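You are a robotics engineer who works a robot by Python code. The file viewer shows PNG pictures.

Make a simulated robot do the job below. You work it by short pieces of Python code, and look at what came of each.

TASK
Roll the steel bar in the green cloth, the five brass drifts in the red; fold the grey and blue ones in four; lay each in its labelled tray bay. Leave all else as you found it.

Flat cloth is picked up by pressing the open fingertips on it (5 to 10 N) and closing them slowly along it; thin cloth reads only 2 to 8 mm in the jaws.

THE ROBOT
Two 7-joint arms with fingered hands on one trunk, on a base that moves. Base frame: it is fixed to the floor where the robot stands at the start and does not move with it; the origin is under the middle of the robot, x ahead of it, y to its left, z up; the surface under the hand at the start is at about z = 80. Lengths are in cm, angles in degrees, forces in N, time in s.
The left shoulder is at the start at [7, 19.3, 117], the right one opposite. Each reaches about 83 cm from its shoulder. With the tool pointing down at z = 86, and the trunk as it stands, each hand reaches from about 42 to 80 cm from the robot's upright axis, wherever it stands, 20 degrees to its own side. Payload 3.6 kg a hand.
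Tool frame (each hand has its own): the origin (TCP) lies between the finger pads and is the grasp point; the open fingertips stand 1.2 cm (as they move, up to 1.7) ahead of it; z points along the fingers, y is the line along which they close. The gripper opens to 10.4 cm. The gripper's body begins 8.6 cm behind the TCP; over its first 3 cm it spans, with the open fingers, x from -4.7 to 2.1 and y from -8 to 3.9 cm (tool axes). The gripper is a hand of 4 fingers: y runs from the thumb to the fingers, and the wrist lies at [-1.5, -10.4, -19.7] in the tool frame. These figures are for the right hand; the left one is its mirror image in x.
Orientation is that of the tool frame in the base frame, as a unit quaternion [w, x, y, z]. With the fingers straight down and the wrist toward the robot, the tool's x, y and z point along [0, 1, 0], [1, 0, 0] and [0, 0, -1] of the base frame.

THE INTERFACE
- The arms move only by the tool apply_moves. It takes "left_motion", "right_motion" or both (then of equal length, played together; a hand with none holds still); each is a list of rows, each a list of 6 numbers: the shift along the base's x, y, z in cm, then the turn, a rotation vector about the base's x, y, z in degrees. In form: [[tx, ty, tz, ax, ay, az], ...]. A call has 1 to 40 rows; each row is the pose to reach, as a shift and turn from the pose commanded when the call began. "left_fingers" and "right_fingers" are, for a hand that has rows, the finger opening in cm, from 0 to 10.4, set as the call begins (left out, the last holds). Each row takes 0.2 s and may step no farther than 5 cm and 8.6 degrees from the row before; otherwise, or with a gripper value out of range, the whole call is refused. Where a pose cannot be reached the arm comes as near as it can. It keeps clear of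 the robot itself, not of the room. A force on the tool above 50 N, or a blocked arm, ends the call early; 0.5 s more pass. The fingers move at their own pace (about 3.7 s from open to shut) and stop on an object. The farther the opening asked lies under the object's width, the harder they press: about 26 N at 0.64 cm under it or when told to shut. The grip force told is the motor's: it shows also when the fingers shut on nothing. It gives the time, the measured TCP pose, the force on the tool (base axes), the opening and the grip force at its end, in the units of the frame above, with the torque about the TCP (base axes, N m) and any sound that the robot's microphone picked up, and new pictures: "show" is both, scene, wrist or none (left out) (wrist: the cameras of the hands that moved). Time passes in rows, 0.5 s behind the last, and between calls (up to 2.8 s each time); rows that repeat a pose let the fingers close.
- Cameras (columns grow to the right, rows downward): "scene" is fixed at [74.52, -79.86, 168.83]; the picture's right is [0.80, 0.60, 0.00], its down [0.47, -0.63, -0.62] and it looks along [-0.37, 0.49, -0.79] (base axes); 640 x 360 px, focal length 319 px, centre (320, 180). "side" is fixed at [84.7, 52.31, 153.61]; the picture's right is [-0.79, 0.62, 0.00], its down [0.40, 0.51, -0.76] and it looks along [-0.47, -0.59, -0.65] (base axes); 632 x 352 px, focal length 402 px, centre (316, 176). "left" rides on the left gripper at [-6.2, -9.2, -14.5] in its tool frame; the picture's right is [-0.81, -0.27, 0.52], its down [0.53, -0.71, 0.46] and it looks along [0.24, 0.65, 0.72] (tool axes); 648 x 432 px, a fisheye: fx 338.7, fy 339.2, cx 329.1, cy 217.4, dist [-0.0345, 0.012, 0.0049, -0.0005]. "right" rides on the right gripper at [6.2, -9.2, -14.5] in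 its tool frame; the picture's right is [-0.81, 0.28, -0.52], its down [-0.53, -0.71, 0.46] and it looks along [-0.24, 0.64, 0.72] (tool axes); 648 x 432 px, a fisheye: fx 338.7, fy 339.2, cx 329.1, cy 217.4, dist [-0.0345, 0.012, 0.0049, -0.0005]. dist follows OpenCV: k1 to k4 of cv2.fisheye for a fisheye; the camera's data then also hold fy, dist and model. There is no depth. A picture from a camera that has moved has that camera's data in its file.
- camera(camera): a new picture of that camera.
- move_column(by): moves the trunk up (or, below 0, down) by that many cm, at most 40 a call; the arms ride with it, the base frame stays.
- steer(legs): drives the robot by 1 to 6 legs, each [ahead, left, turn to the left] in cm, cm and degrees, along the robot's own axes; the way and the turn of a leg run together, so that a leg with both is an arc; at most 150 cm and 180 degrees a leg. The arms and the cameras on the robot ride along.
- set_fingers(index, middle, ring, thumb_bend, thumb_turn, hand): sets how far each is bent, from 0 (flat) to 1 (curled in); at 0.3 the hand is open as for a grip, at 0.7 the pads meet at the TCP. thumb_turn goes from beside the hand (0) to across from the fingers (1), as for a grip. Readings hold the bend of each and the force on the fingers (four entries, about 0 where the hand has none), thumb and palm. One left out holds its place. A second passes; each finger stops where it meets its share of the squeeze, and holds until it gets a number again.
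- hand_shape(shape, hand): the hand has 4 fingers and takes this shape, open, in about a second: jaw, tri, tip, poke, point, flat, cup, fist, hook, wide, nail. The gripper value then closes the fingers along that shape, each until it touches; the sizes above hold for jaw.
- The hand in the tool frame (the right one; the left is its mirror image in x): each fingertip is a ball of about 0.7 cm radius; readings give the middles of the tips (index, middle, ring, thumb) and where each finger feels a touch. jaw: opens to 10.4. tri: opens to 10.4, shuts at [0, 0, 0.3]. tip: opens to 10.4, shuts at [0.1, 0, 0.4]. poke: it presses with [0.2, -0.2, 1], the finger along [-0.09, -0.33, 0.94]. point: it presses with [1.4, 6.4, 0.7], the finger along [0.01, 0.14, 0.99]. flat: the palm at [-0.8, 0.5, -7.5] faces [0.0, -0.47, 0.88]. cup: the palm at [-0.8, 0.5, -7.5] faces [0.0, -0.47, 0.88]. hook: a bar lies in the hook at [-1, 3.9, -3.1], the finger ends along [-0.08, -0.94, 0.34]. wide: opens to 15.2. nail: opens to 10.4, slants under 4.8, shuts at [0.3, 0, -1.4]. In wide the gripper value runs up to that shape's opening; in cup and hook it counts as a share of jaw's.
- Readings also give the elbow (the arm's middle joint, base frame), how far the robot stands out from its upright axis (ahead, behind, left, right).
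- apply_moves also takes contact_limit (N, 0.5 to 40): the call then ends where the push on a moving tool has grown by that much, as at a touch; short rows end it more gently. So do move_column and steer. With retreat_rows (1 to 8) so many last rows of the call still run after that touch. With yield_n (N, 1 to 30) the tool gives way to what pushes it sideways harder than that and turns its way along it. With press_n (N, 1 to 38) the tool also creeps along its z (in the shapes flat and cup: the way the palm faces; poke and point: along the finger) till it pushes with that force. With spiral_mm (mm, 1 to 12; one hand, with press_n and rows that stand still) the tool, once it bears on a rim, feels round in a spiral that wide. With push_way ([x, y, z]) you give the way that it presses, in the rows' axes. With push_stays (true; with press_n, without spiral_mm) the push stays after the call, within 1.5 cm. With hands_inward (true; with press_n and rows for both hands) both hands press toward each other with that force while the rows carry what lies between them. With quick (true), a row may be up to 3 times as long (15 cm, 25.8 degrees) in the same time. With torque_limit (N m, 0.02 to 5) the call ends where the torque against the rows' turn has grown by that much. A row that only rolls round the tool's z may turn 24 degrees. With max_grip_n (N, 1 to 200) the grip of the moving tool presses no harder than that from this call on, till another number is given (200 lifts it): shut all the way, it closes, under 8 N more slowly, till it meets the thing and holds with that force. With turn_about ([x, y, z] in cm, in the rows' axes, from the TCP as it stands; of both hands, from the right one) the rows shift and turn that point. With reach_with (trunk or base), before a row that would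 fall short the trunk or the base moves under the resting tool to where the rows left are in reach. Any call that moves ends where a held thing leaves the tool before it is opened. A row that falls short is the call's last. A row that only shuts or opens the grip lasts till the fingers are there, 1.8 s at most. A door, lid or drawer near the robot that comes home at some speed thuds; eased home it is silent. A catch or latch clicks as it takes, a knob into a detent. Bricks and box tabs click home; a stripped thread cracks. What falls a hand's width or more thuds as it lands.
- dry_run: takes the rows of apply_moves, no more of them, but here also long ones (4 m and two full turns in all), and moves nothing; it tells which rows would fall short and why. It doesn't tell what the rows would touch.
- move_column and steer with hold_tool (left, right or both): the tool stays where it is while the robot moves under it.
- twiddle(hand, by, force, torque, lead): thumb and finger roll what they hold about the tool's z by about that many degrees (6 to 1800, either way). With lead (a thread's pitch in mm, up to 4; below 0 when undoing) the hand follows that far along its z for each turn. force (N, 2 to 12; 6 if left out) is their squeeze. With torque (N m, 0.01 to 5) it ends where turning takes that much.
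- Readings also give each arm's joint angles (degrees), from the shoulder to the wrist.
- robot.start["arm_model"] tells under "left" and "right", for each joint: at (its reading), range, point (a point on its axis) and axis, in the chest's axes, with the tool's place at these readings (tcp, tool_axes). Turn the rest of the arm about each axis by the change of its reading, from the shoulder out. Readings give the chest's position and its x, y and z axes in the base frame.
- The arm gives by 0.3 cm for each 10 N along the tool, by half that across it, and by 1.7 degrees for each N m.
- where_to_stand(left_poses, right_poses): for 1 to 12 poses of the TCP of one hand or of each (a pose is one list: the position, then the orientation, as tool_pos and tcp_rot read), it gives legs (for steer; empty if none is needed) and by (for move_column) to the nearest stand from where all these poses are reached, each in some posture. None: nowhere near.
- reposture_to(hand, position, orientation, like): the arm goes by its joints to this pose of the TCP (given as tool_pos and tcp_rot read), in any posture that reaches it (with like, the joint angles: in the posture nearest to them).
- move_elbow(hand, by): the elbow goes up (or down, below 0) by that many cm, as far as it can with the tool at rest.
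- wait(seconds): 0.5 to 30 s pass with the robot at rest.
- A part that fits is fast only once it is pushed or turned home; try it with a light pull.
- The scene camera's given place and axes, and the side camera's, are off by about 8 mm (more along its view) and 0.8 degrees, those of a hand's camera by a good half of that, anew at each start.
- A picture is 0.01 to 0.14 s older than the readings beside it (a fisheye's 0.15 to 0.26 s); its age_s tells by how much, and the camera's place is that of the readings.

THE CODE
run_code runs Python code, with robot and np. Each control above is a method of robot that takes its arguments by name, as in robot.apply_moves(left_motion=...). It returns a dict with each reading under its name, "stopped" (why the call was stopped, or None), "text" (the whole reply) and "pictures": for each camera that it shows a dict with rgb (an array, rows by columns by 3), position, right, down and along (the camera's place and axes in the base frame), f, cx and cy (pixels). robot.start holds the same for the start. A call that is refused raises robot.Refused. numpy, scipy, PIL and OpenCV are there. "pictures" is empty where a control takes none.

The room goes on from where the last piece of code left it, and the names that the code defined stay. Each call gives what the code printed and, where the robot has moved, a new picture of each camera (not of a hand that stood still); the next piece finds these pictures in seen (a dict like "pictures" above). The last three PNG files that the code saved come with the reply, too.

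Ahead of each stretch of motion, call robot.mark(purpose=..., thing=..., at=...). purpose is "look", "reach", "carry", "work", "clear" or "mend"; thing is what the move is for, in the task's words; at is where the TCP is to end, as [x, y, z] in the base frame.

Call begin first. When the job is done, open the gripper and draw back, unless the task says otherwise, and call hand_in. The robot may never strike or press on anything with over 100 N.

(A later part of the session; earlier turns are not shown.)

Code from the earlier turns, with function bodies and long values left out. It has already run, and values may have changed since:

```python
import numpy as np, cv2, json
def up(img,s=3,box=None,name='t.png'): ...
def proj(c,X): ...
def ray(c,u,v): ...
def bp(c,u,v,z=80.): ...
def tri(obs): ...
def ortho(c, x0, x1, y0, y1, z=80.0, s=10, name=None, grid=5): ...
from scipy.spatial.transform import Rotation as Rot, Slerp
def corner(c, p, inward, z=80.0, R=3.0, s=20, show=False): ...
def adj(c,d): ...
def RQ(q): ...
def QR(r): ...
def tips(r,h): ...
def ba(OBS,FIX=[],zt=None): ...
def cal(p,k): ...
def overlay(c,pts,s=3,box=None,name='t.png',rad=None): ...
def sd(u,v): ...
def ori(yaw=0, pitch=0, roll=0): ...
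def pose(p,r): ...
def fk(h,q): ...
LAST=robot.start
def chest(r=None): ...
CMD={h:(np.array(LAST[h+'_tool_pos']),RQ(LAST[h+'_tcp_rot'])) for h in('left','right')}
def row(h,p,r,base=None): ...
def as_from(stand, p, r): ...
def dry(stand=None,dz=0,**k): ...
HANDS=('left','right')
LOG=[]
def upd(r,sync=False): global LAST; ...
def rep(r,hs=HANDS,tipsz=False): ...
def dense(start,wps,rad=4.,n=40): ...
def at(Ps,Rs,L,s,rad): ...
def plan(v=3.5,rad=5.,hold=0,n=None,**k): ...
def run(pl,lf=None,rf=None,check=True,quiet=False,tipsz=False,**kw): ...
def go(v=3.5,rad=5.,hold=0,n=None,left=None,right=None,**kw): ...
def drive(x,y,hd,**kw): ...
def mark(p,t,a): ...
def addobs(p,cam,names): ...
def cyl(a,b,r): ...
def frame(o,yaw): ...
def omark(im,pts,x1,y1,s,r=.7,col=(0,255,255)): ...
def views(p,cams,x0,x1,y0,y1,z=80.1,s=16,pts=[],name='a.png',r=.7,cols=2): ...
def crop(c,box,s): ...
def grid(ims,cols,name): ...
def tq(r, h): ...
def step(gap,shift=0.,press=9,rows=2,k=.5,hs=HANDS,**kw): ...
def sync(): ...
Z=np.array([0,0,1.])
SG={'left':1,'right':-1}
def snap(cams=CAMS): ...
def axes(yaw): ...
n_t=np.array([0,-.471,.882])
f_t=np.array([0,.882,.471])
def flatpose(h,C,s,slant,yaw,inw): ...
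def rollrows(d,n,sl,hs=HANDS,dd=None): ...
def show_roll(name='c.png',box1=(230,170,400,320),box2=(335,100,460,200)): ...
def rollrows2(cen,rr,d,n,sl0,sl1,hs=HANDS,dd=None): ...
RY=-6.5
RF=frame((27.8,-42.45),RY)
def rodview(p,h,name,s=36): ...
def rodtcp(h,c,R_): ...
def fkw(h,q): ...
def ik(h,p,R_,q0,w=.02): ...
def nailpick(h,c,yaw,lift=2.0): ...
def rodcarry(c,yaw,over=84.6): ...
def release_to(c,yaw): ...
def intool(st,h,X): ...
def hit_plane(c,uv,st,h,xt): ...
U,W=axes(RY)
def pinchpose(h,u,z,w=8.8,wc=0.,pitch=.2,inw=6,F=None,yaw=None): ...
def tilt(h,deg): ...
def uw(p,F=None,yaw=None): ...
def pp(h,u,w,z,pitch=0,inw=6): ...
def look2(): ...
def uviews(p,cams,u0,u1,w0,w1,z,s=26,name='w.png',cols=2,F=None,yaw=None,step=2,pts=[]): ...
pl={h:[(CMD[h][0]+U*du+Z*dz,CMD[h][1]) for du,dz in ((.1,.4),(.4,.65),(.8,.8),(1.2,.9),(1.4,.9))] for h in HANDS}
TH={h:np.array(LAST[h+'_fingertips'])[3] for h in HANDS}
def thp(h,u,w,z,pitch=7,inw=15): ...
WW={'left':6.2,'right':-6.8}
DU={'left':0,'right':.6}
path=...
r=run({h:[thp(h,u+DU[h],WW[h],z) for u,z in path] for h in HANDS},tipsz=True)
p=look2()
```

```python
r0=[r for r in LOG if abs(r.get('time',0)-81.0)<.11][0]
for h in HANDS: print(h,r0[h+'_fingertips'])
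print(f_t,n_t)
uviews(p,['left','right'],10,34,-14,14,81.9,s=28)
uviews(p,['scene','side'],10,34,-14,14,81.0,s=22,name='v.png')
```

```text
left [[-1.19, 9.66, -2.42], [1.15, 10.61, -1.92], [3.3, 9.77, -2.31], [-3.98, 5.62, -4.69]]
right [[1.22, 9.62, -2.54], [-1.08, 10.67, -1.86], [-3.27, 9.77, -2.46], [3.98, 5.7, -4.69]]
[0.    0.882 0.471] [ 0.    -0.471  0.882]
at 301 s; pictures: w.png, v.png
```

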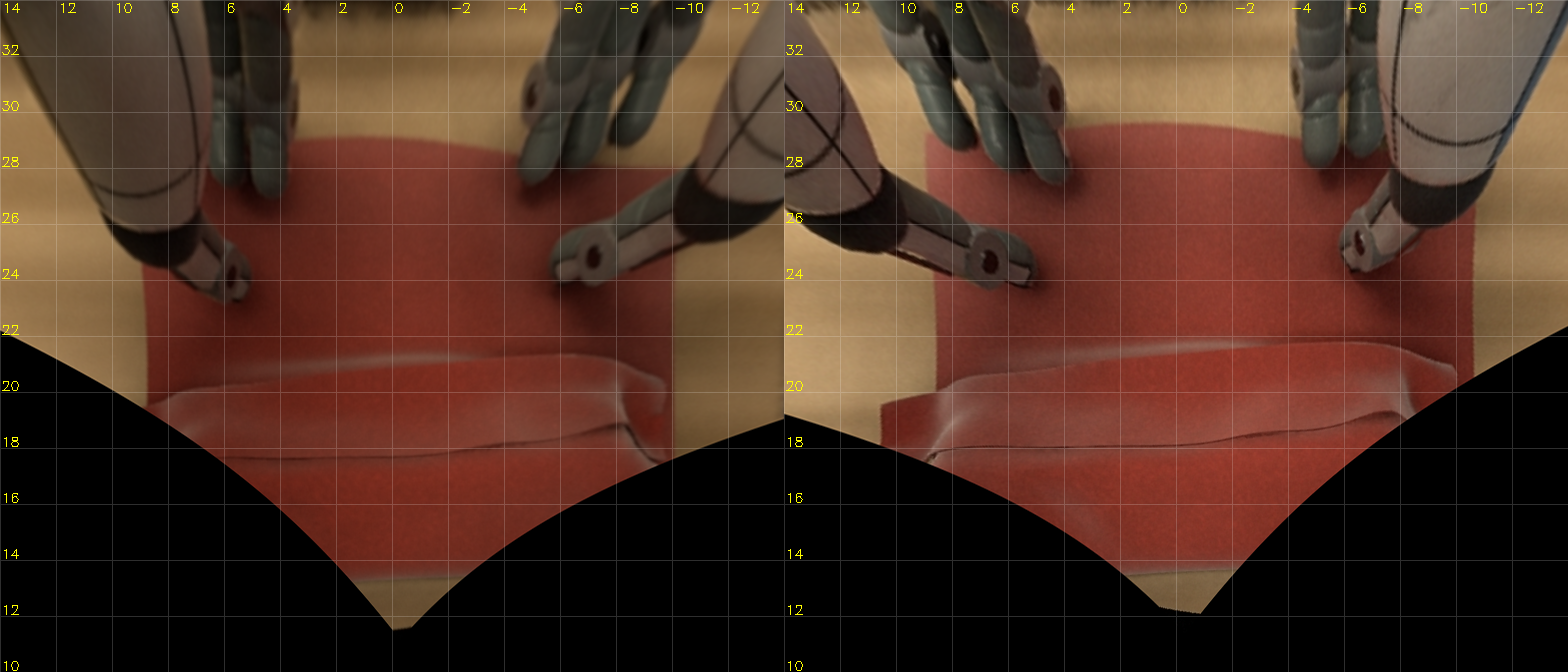

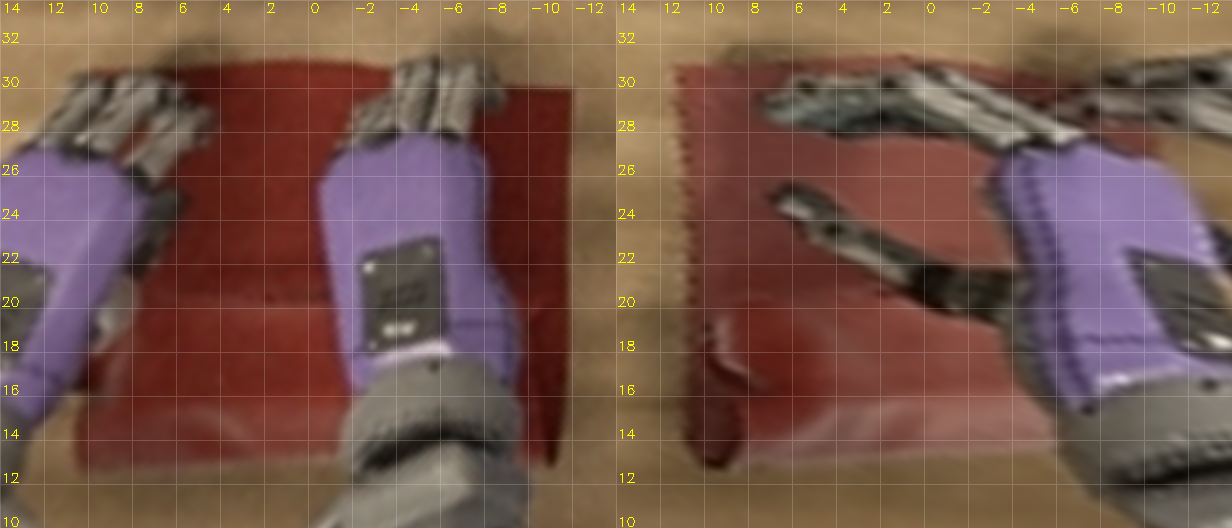

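```python
MT={'left':np.array([1.15,10.61,-1.92]),'right':np.array([-1.08,10.67,-1.86])}
def mp(h,u,w,z,slant=33,inw=12):
    R_=Rot.from_rotvec(W*np.radians(slant))*ori(RY-inw*SG[h],28.1);return RF(u,w,z)-R_.apply(MT[h]),R_
WW={'left':5.7,'right':-6.3};DU={'left':0,'right':.75}
mark('work','red cloth',mp('right',25,-6.3,81)[0])
hv={h:mp(h,19.5+DU[h],WW[h],86.3) for h in HANDS}
r=go(**{h:[(CMD[h][0]+2.5*Z,CMD[h][1]),(CMD[h][0]+4*Z-8*U,CMD[h][1]),hv[h]] for h in HANDS},v=2.8,rad=2)
for h in HANDS: r=robot.hand_shape(shape='flat',hand=h);upd(r)
MT={h:np.array(r[h+'_fingertips'])[1] for h in HANDS};print(MT)
r=go(**{h:[mp(h,18.3+DU[h],WW[h],83.8),mp(h,18.3+DU[h],WW[h],82.6)] for h in HANDS},n=6,rad=.6,tipsz=True)
p=look2()
```

```text
t 303.4 stopped None base [-10.91, -38.9, -6.0] chest [-5.36, -39.46, 118.01]
  left [37.17, -37.13, 85.32] F [0.4, 0.3, -0.1] T [-0.05, 0.06, -0.03] gap 2.38 grip 0.0 ff [0.1, 0.1, 0.0, 0.1, 0.1, 0.0] q [54.6, 26.2, -36.4, 120.4, 25.9, -91.7, 39.0]
  right [36.36, -50.49, 85.44] F [-0.1, 0.4, 0.0] T [-0.06, -0.01, -0.02] gap 2.3 grip 0.0 ff [0.0, 0.1, 0.0, 0.1, 0.0, 0.0] q [51.2, 19.9, -30.4, 119.5, 21.0, -94.9, 32.9]
{'left': array([ 1.05, 10.25, -1.49]), 'right': array([-1.15, 10.47, -1.87])}
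t 306.9 stopped None base [-10.91, -38.9, -6.0] chest [-5.36, -39.46, 118.01]
  left [36.38, -36.99, 82.01] F [0.3, 0.3, 0.0] T [-0.03, 0.04, -0.01] gap 0.0 grip 0.2 ff [0.0, 0.0, 0.1, 0.0, 0.0, 0.1] q [50.3, 27.1, -37.7, 119.2, 23.0, -86.5, 38.8]
    tips [[-1.18, 9.59, -2.41], [1.19, 10.34, -1.44], [3.44, 9.77, -2.41], [-3.99, 5.69, -4.65]] world [[45.43, -40.73, 83.85], [46.72, -38.78, 82.56], [46.92, -36.38, 83.31], [41.13, -42.06, 86.66]]
  right [35.38, -50.32, 81.69] F [-0.4, 0.3, 0.0] T [-0.05, -0.06, -0.03] gap 9.61 grip 0.1 ff [0.1, 0.1, 0.0, 0.0, 0.0, 0.0] q [46.2, 20.9, -31.8, 118.2, 18.1, -88.9, 32.8]
    tips [[1.21, 9.62, -2.54], [-1.12, 10.58, -1.89], [-3.27, 9.83, -2.34], [4.04, 5.63, -4.69]] world [[45.07, -48.68, 83.67], [46.12, -50.86, 82.7], [45.55, -53.09, 82.97], [41.08, -46.39, 86.39]]
at 307 s; pictures: scene, right, left, side, c.png, d.png
```

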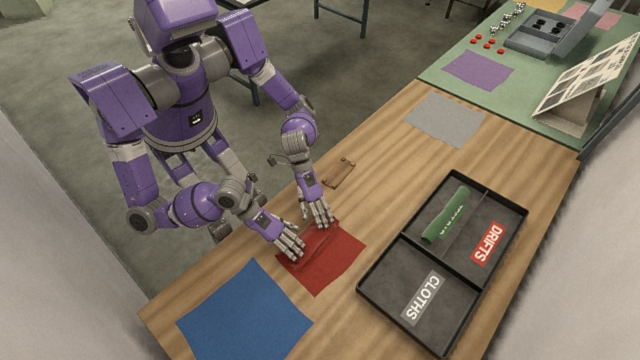

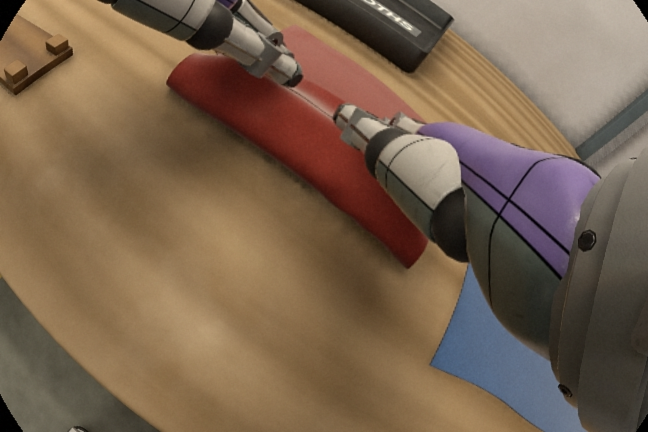

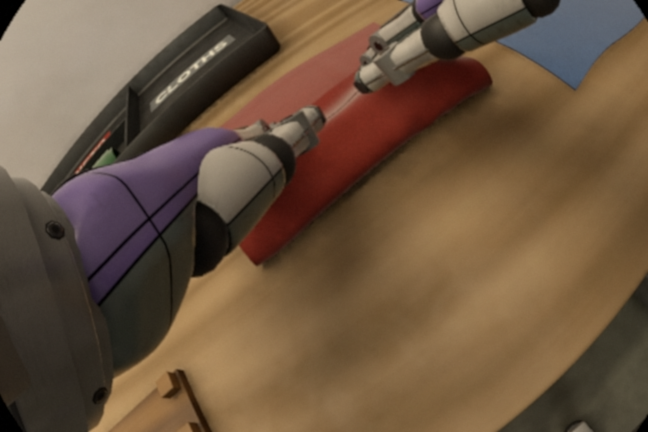

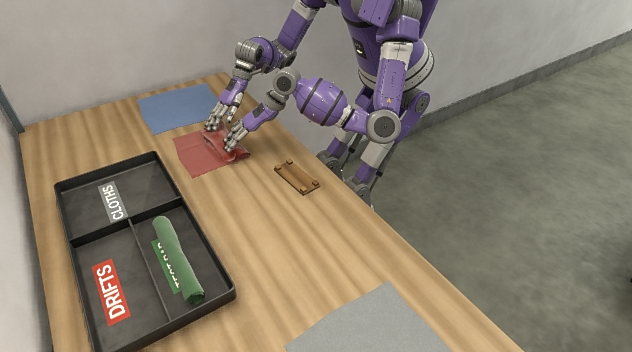

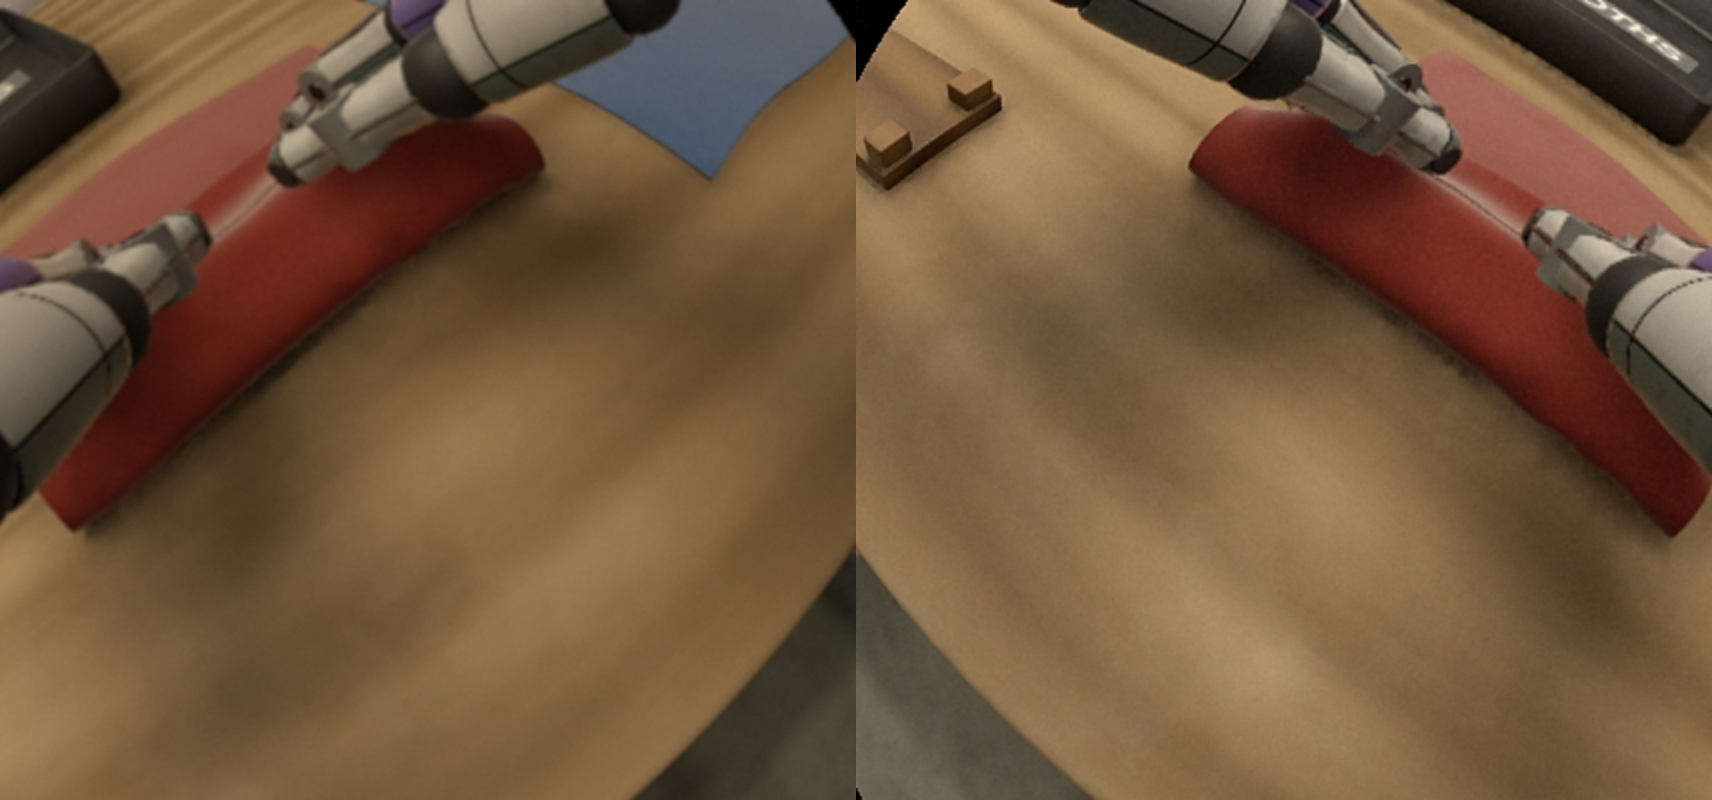

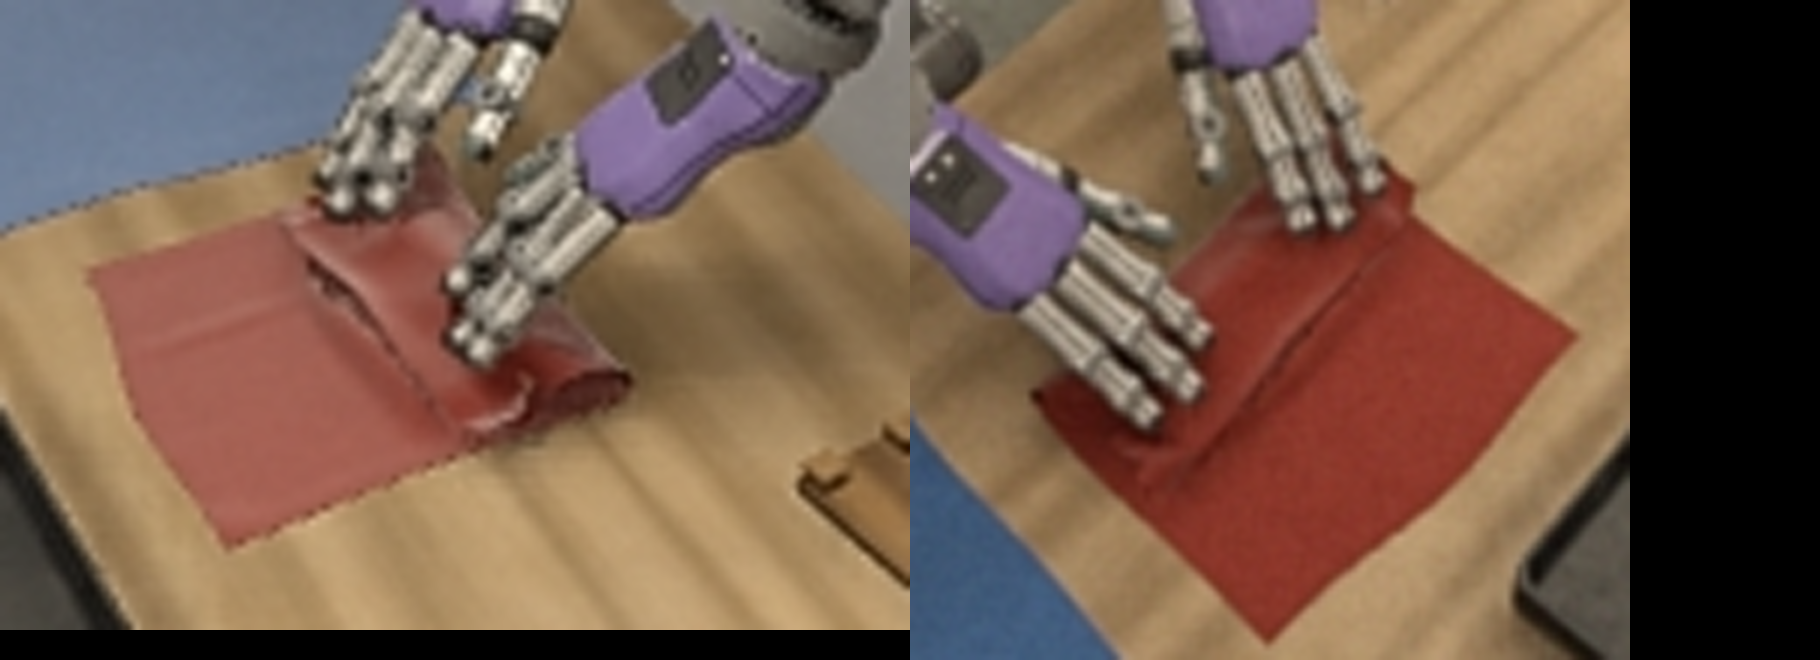

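```python
MT={h:np.array(LAST[h+'_fingertips'])[1] for h in HANDS}
r=go(**{h:[mp(h,18.3+DU[h],WW[h],82.45)] for h in HANDS},n=1,hold=3,press_n=2,push_way=[0,0,-1],check=False,tipsz=True)
print([uw(tips(r,h)[1]).round(2) for h in HANDS])
p=snap(['side','scene']);grid([crop(p['side'],(160,100,290,190),7),crop(p['scene'],(255,190,375,300),6)],2,'d.png')
```

```text
t 308.4 stopped None base [-10.91, -38.9, -6.0] chest [-5.36, -39.46, 118.01]
  left [36.32, -37.08, 81.64] F [0.0, 0.0, 0.2] T [0.0, 0.0, 0.0] gap 0.0 grip 0.1 ff [0.0, 0.0, 0.1, 0.1, 0.0, 0.0] q [49.9, 27.0, -37.9, 118.9, 22.5, -85.8, 38.8]
    tips [[-1.18, 9.59, -2.41], [1.19, 10.34, -1.44], [3.44, 9.77, -2.41], [-3.99, 5.69, -4.65]] world [[45.36, -40.82, 83.5], [46.66, -38.87, 82.22], [46.85, -36.47, 82.97], [41.06, -42.14, 86.31]]
  right [35.31, -50.31, 81.29] F [-0.3, 0.3, 0.6] T [-0.03, -0.09, -0.02] gap 0.0 grip 0.2 ff [0.0, 0.0, 0.0, 0.0, 0.0, 0.1] q [45.7, 21.0, -31.9, 118.0, 17.8, -88.0, 32.7]
    tips [[1.21, 9.62, -2.54], [-1.12, 10.58, -1.89], [-3.27, 9.83, -2.34], [4.04, 5.63, -4.69]] world [[45.0, -48.68, 83.29], [46.05, -50.85, 82.32], [45.48, -53.08, 82.58], [41.0, -46.39, 86.01]]
[array([18.33,  5.7 , 82.22]), array([19.09, -6.28, 82.32])]
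at 309 s; pictures: scene, right, left, side, d.png
```

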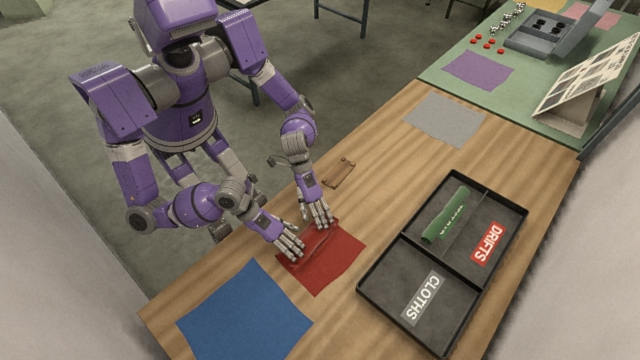

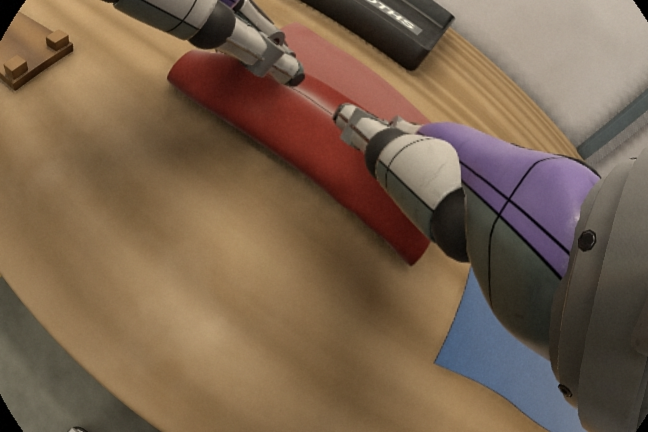

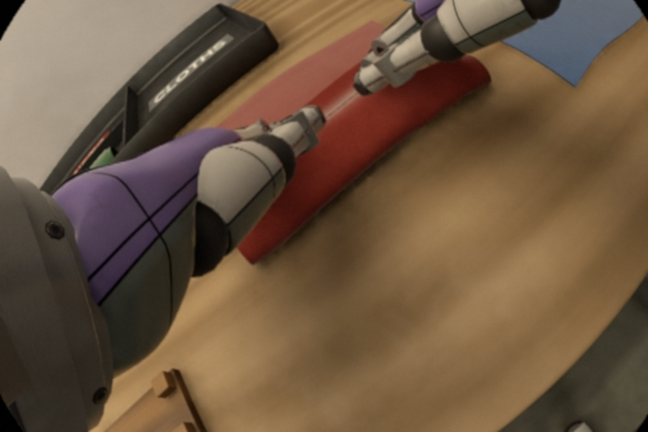

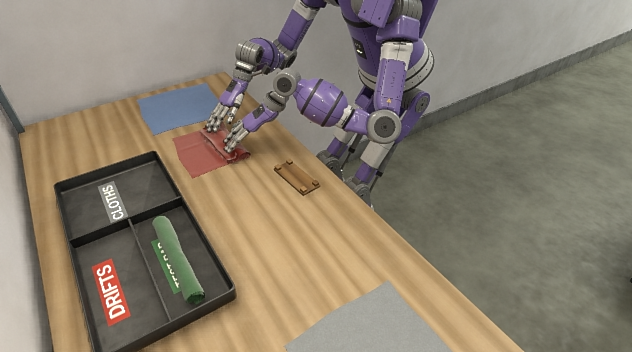

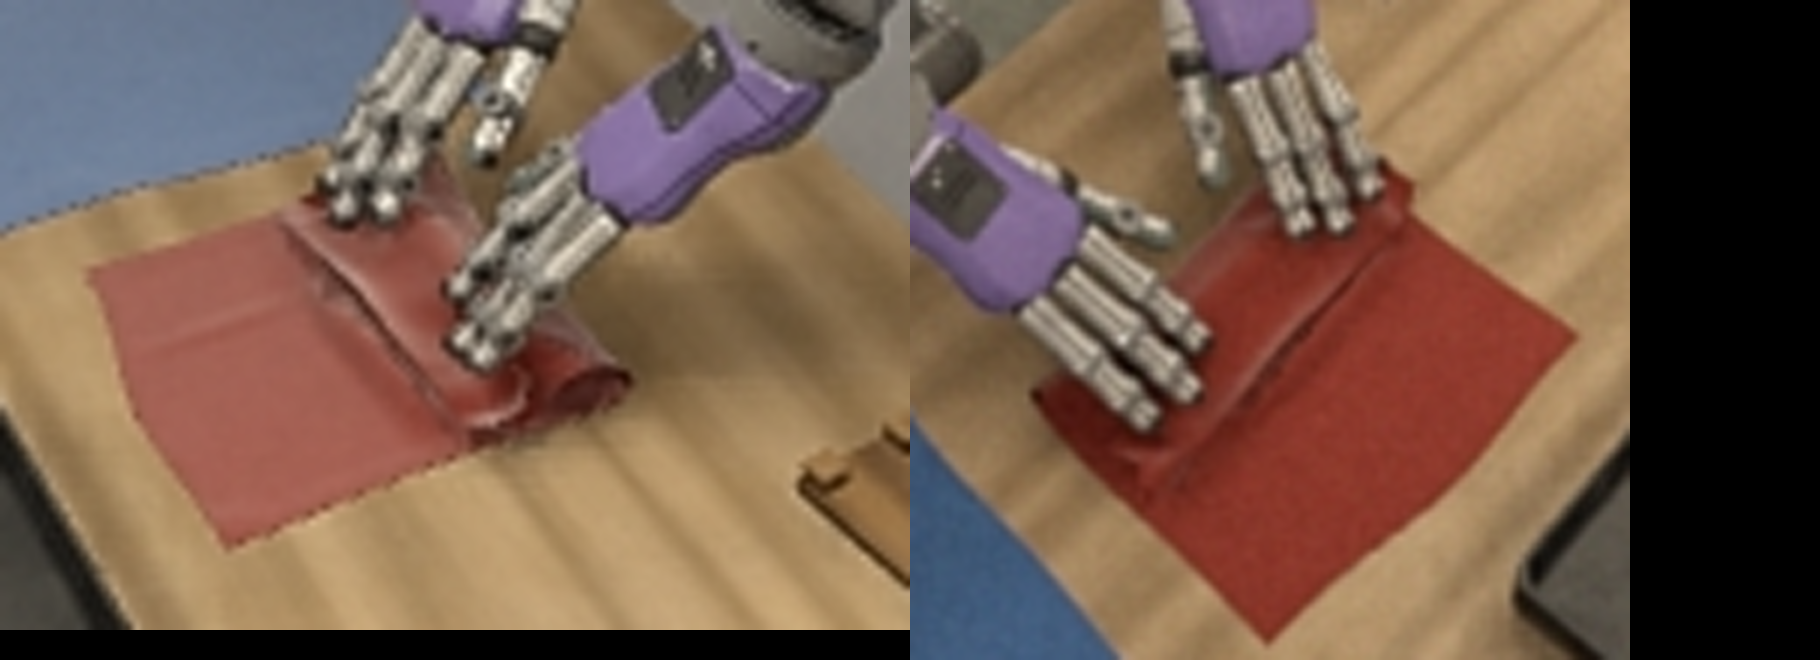

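```python
sync()
pl={h:[(CMD[h][0]+U*du-Z*dz,CMD[h][1]) for du,dz in ((0,.1),(0,.15),(.1,.15),(.3,.15),(.6,.15),(.9,.2))] for h in HANDS}
r=run(pl,press_n=2,push_way=[0,0,-1],check=False)
print([uw(tips(r,h)[1]).round(2) for h in HANDS])
p=snap(['side','scene']);grid([crop(p['side'],(160,100,290,190),7),crop(p['scene'],(255,190,375,300),6)],2,'d.png')
```

```text
t 311.6 stopped None base [-10.91, -38.9, -6.0] chest [-5.4, -39.45, 118.01]
  left [37.13, -37.18, 81.21] F [-0.3, 0.4, 0.5] T [-0.07, -0.03, -0.02] gap 0.0 grip 0.1 ff [0.0, 0.0, 0.0, 0.1, 0.0, 0.1] q [50.4, 26.6, -38.0, 116.8, 22.4, -84.4, 38.0]
  right [36.14, -50.43, 80.95] F [-1.6, 0.7, 2.3] T [-0.06, -0.31, 0.0] gap 0.0 grip 0.1 ff [0.0, 0.0, 0.0, 0.0, 0.1, 0.1] q [46.3, 20.7, -31.9, 116.0, 17.9, -86.6, 32.0]
[array([19.28,  5.44, 82.12]), array([19.86, -6.18, 82.11])]
at 312 s; pictures: scene, right, left, side, d.png
```

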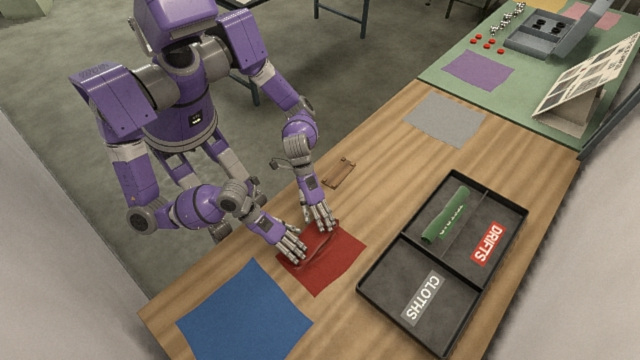

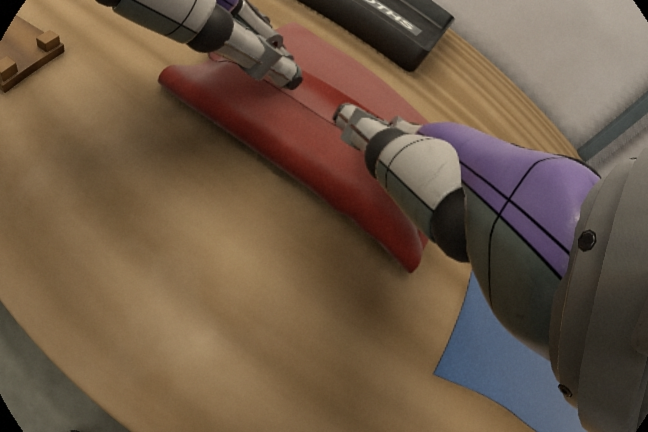

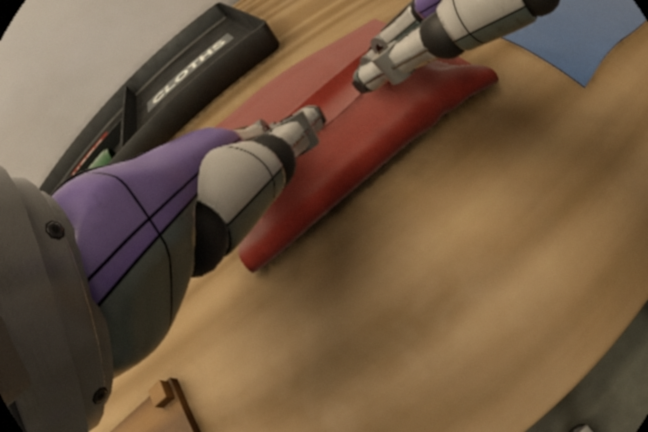

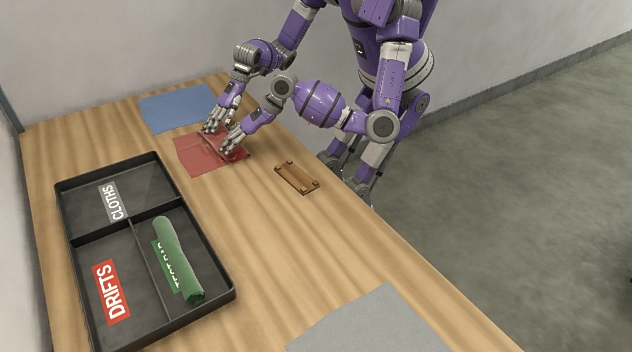

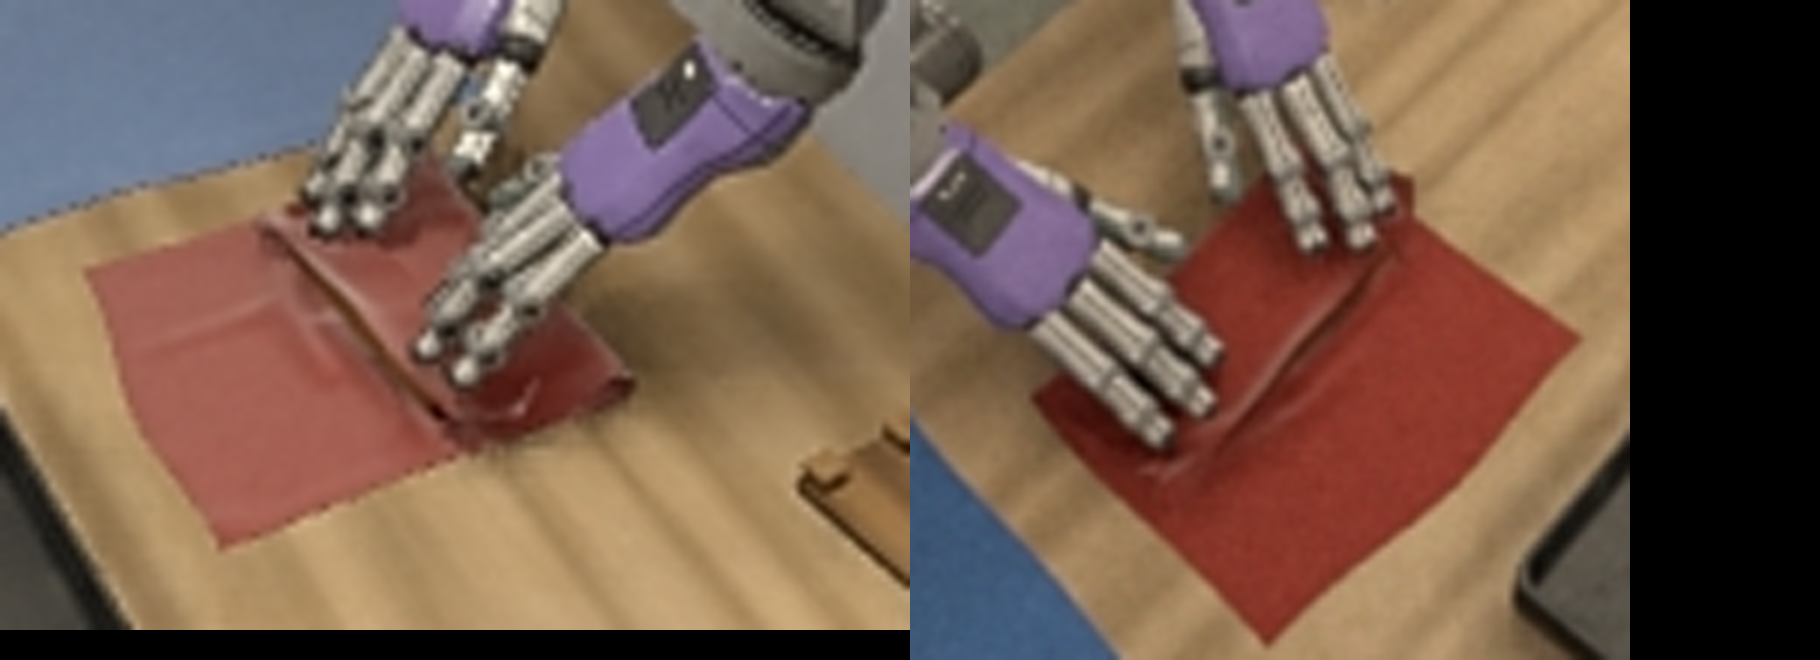

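```python
p=snap()
uviews(p,['left','right','scene','side'],8,34,-14,14,81.0,s=26,pts=np.vstack([tips(LAST,h)[:3] for h in HANDS]))
grid([crop(p['left'],(220,0,520,290),3),crop(p['right'],(140,0,440,290),3)],2,'c.png')
```

```text
at 312 s; pictures: w.png, c.png
```

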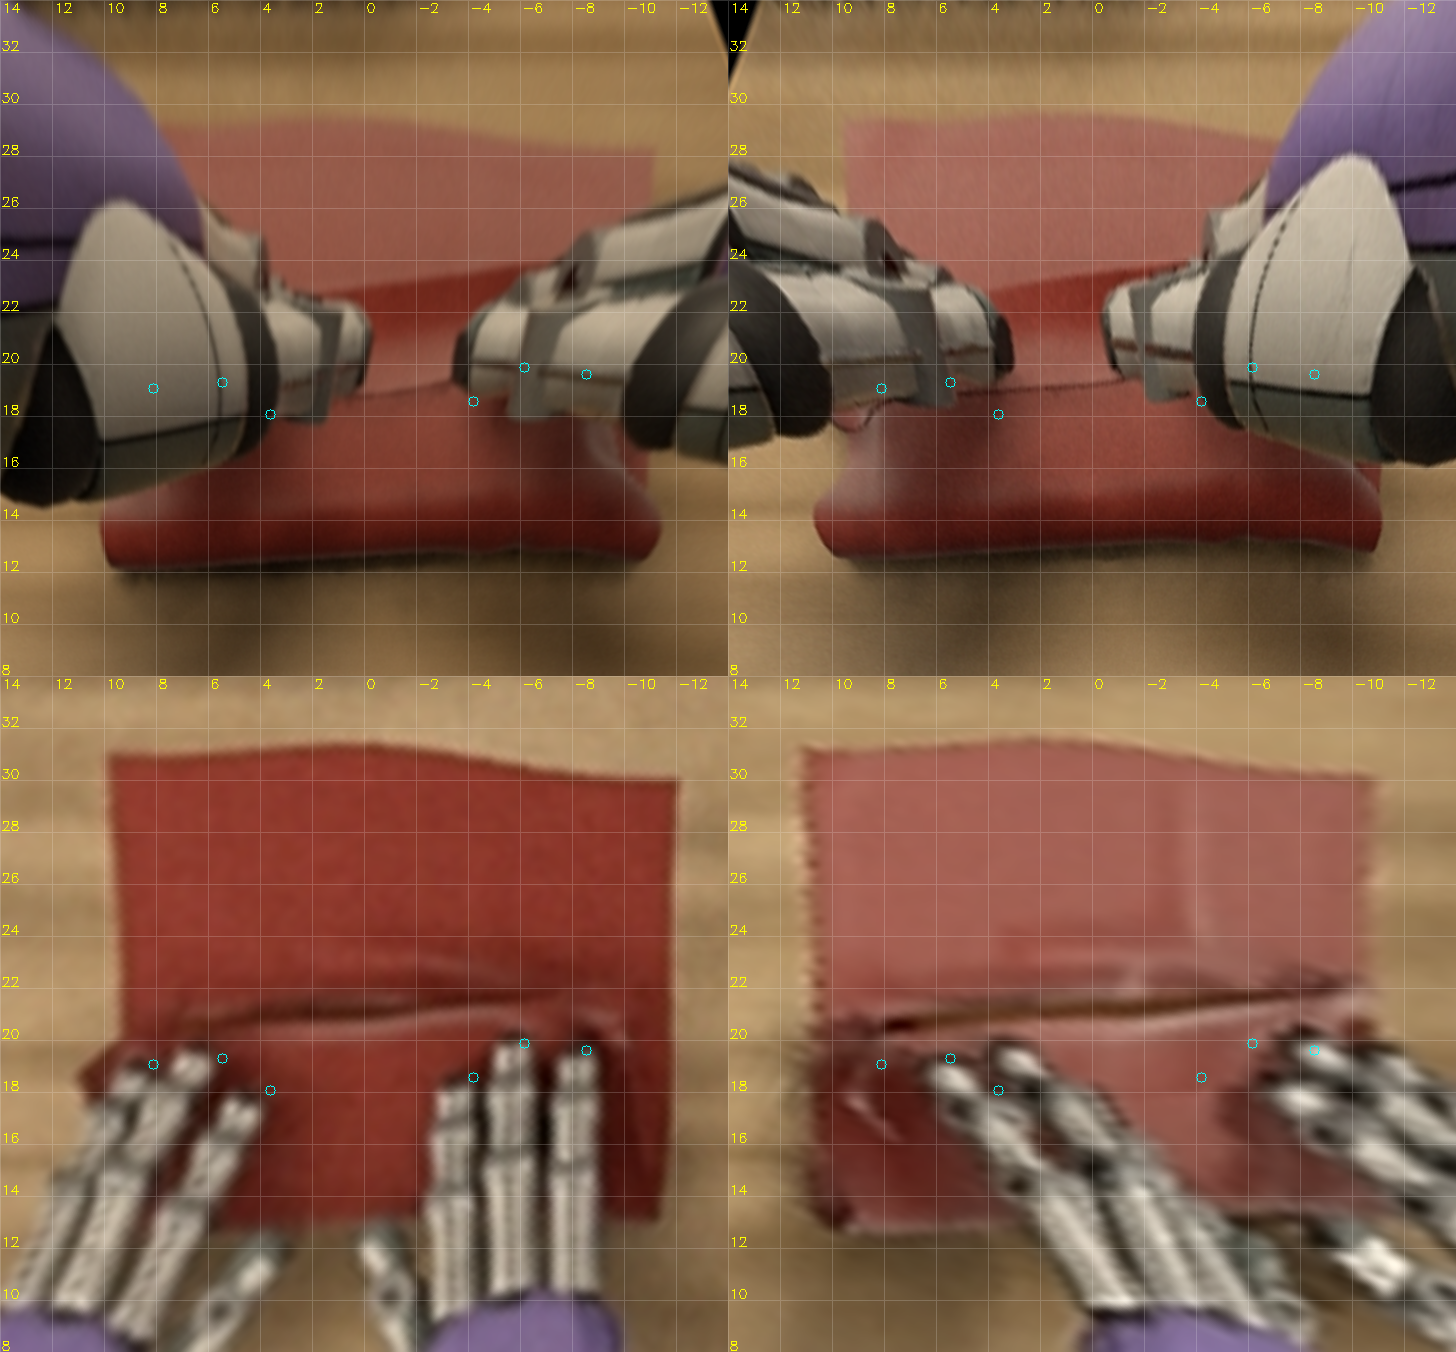

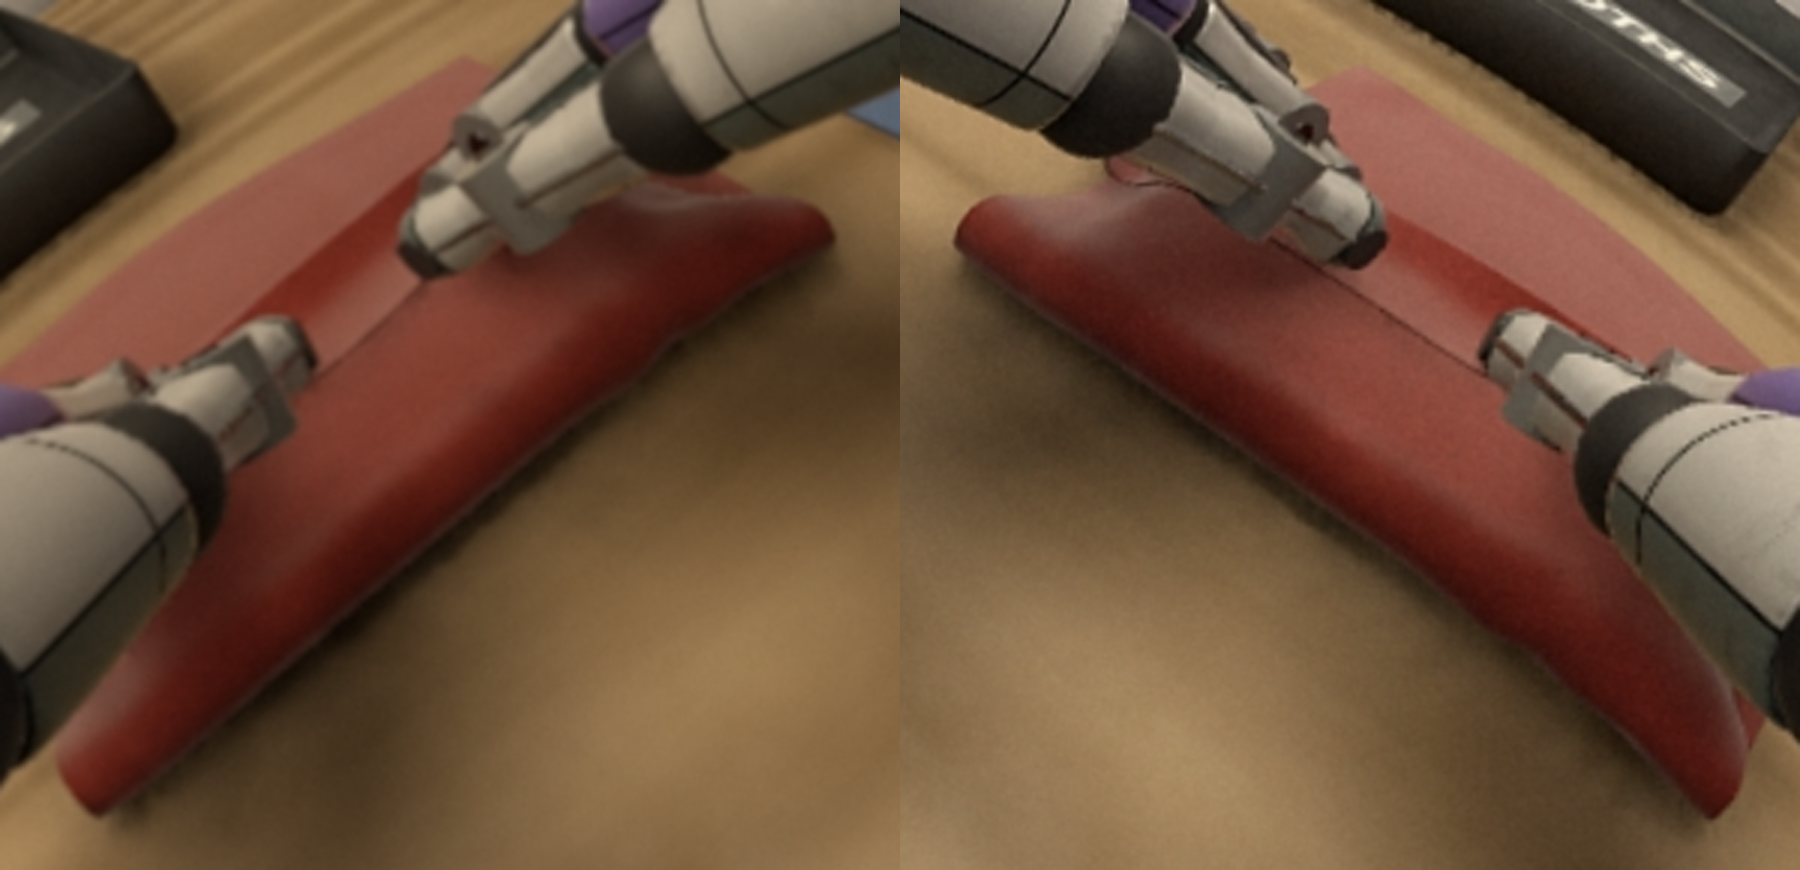

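```python
sync()
t0={h:uw(tips(LAST,h)[1]) for h in HANDS}
path=[(19.8,82.1),(20.3,82.05),(20.8,81.95),(21.3,81.7),(21.8,81.4),(22.3,81.1),(22.8,80.9),(23.4,80.85),(24.0,80.85),(24.6,80.85),(25.2,80.85)]
pl={h:[(CMD[h][0]+U*(u+DU[h]-t0[h][0])+Z*(z-82.1),CMD[h][1]) for u,z in path] for h in HANDS}
r=run(pl,press_n=1.5,push_way=[0,0,-1])
print([uw(tips(r,h)[1]).round(2) for h in HANDS])
p=look2()
```

```text
t 314.6 stopped None base [-10.91, -38.9, -6.0] chest [-5.36, -39.46, 118.01]
  left [43.04, -37.9, 80.16] F [0.0, 0.5, 0.1] T [-0.08, -0.01, -0.02] gap 9.61 grip 0.0 ff [0.0, 0.0, 0.0, 0.0, 0.1, 0.0] q [57.1, 22.3, -37.7, 102.2, 24.8, -79.2, 32.6]
  right [42.24, -51.11, 79.94] F [-0.7, 0.3, 0.3] T [-0.06, -0.08, -0.04] gap 0.0 grip 0.1 ff [0.0, 0.1, 0.0, 0.1, 0.1, 0.0] q [54.0, 17.2, -31.4, 100.9, 20.3, -81.1, 27.4]
[array([25.39,  5.52, 81.11]), array([25.96, -6.27, 80.91])]
at 315 s; pictures: scene, right, left, side, c.png, d.png
```

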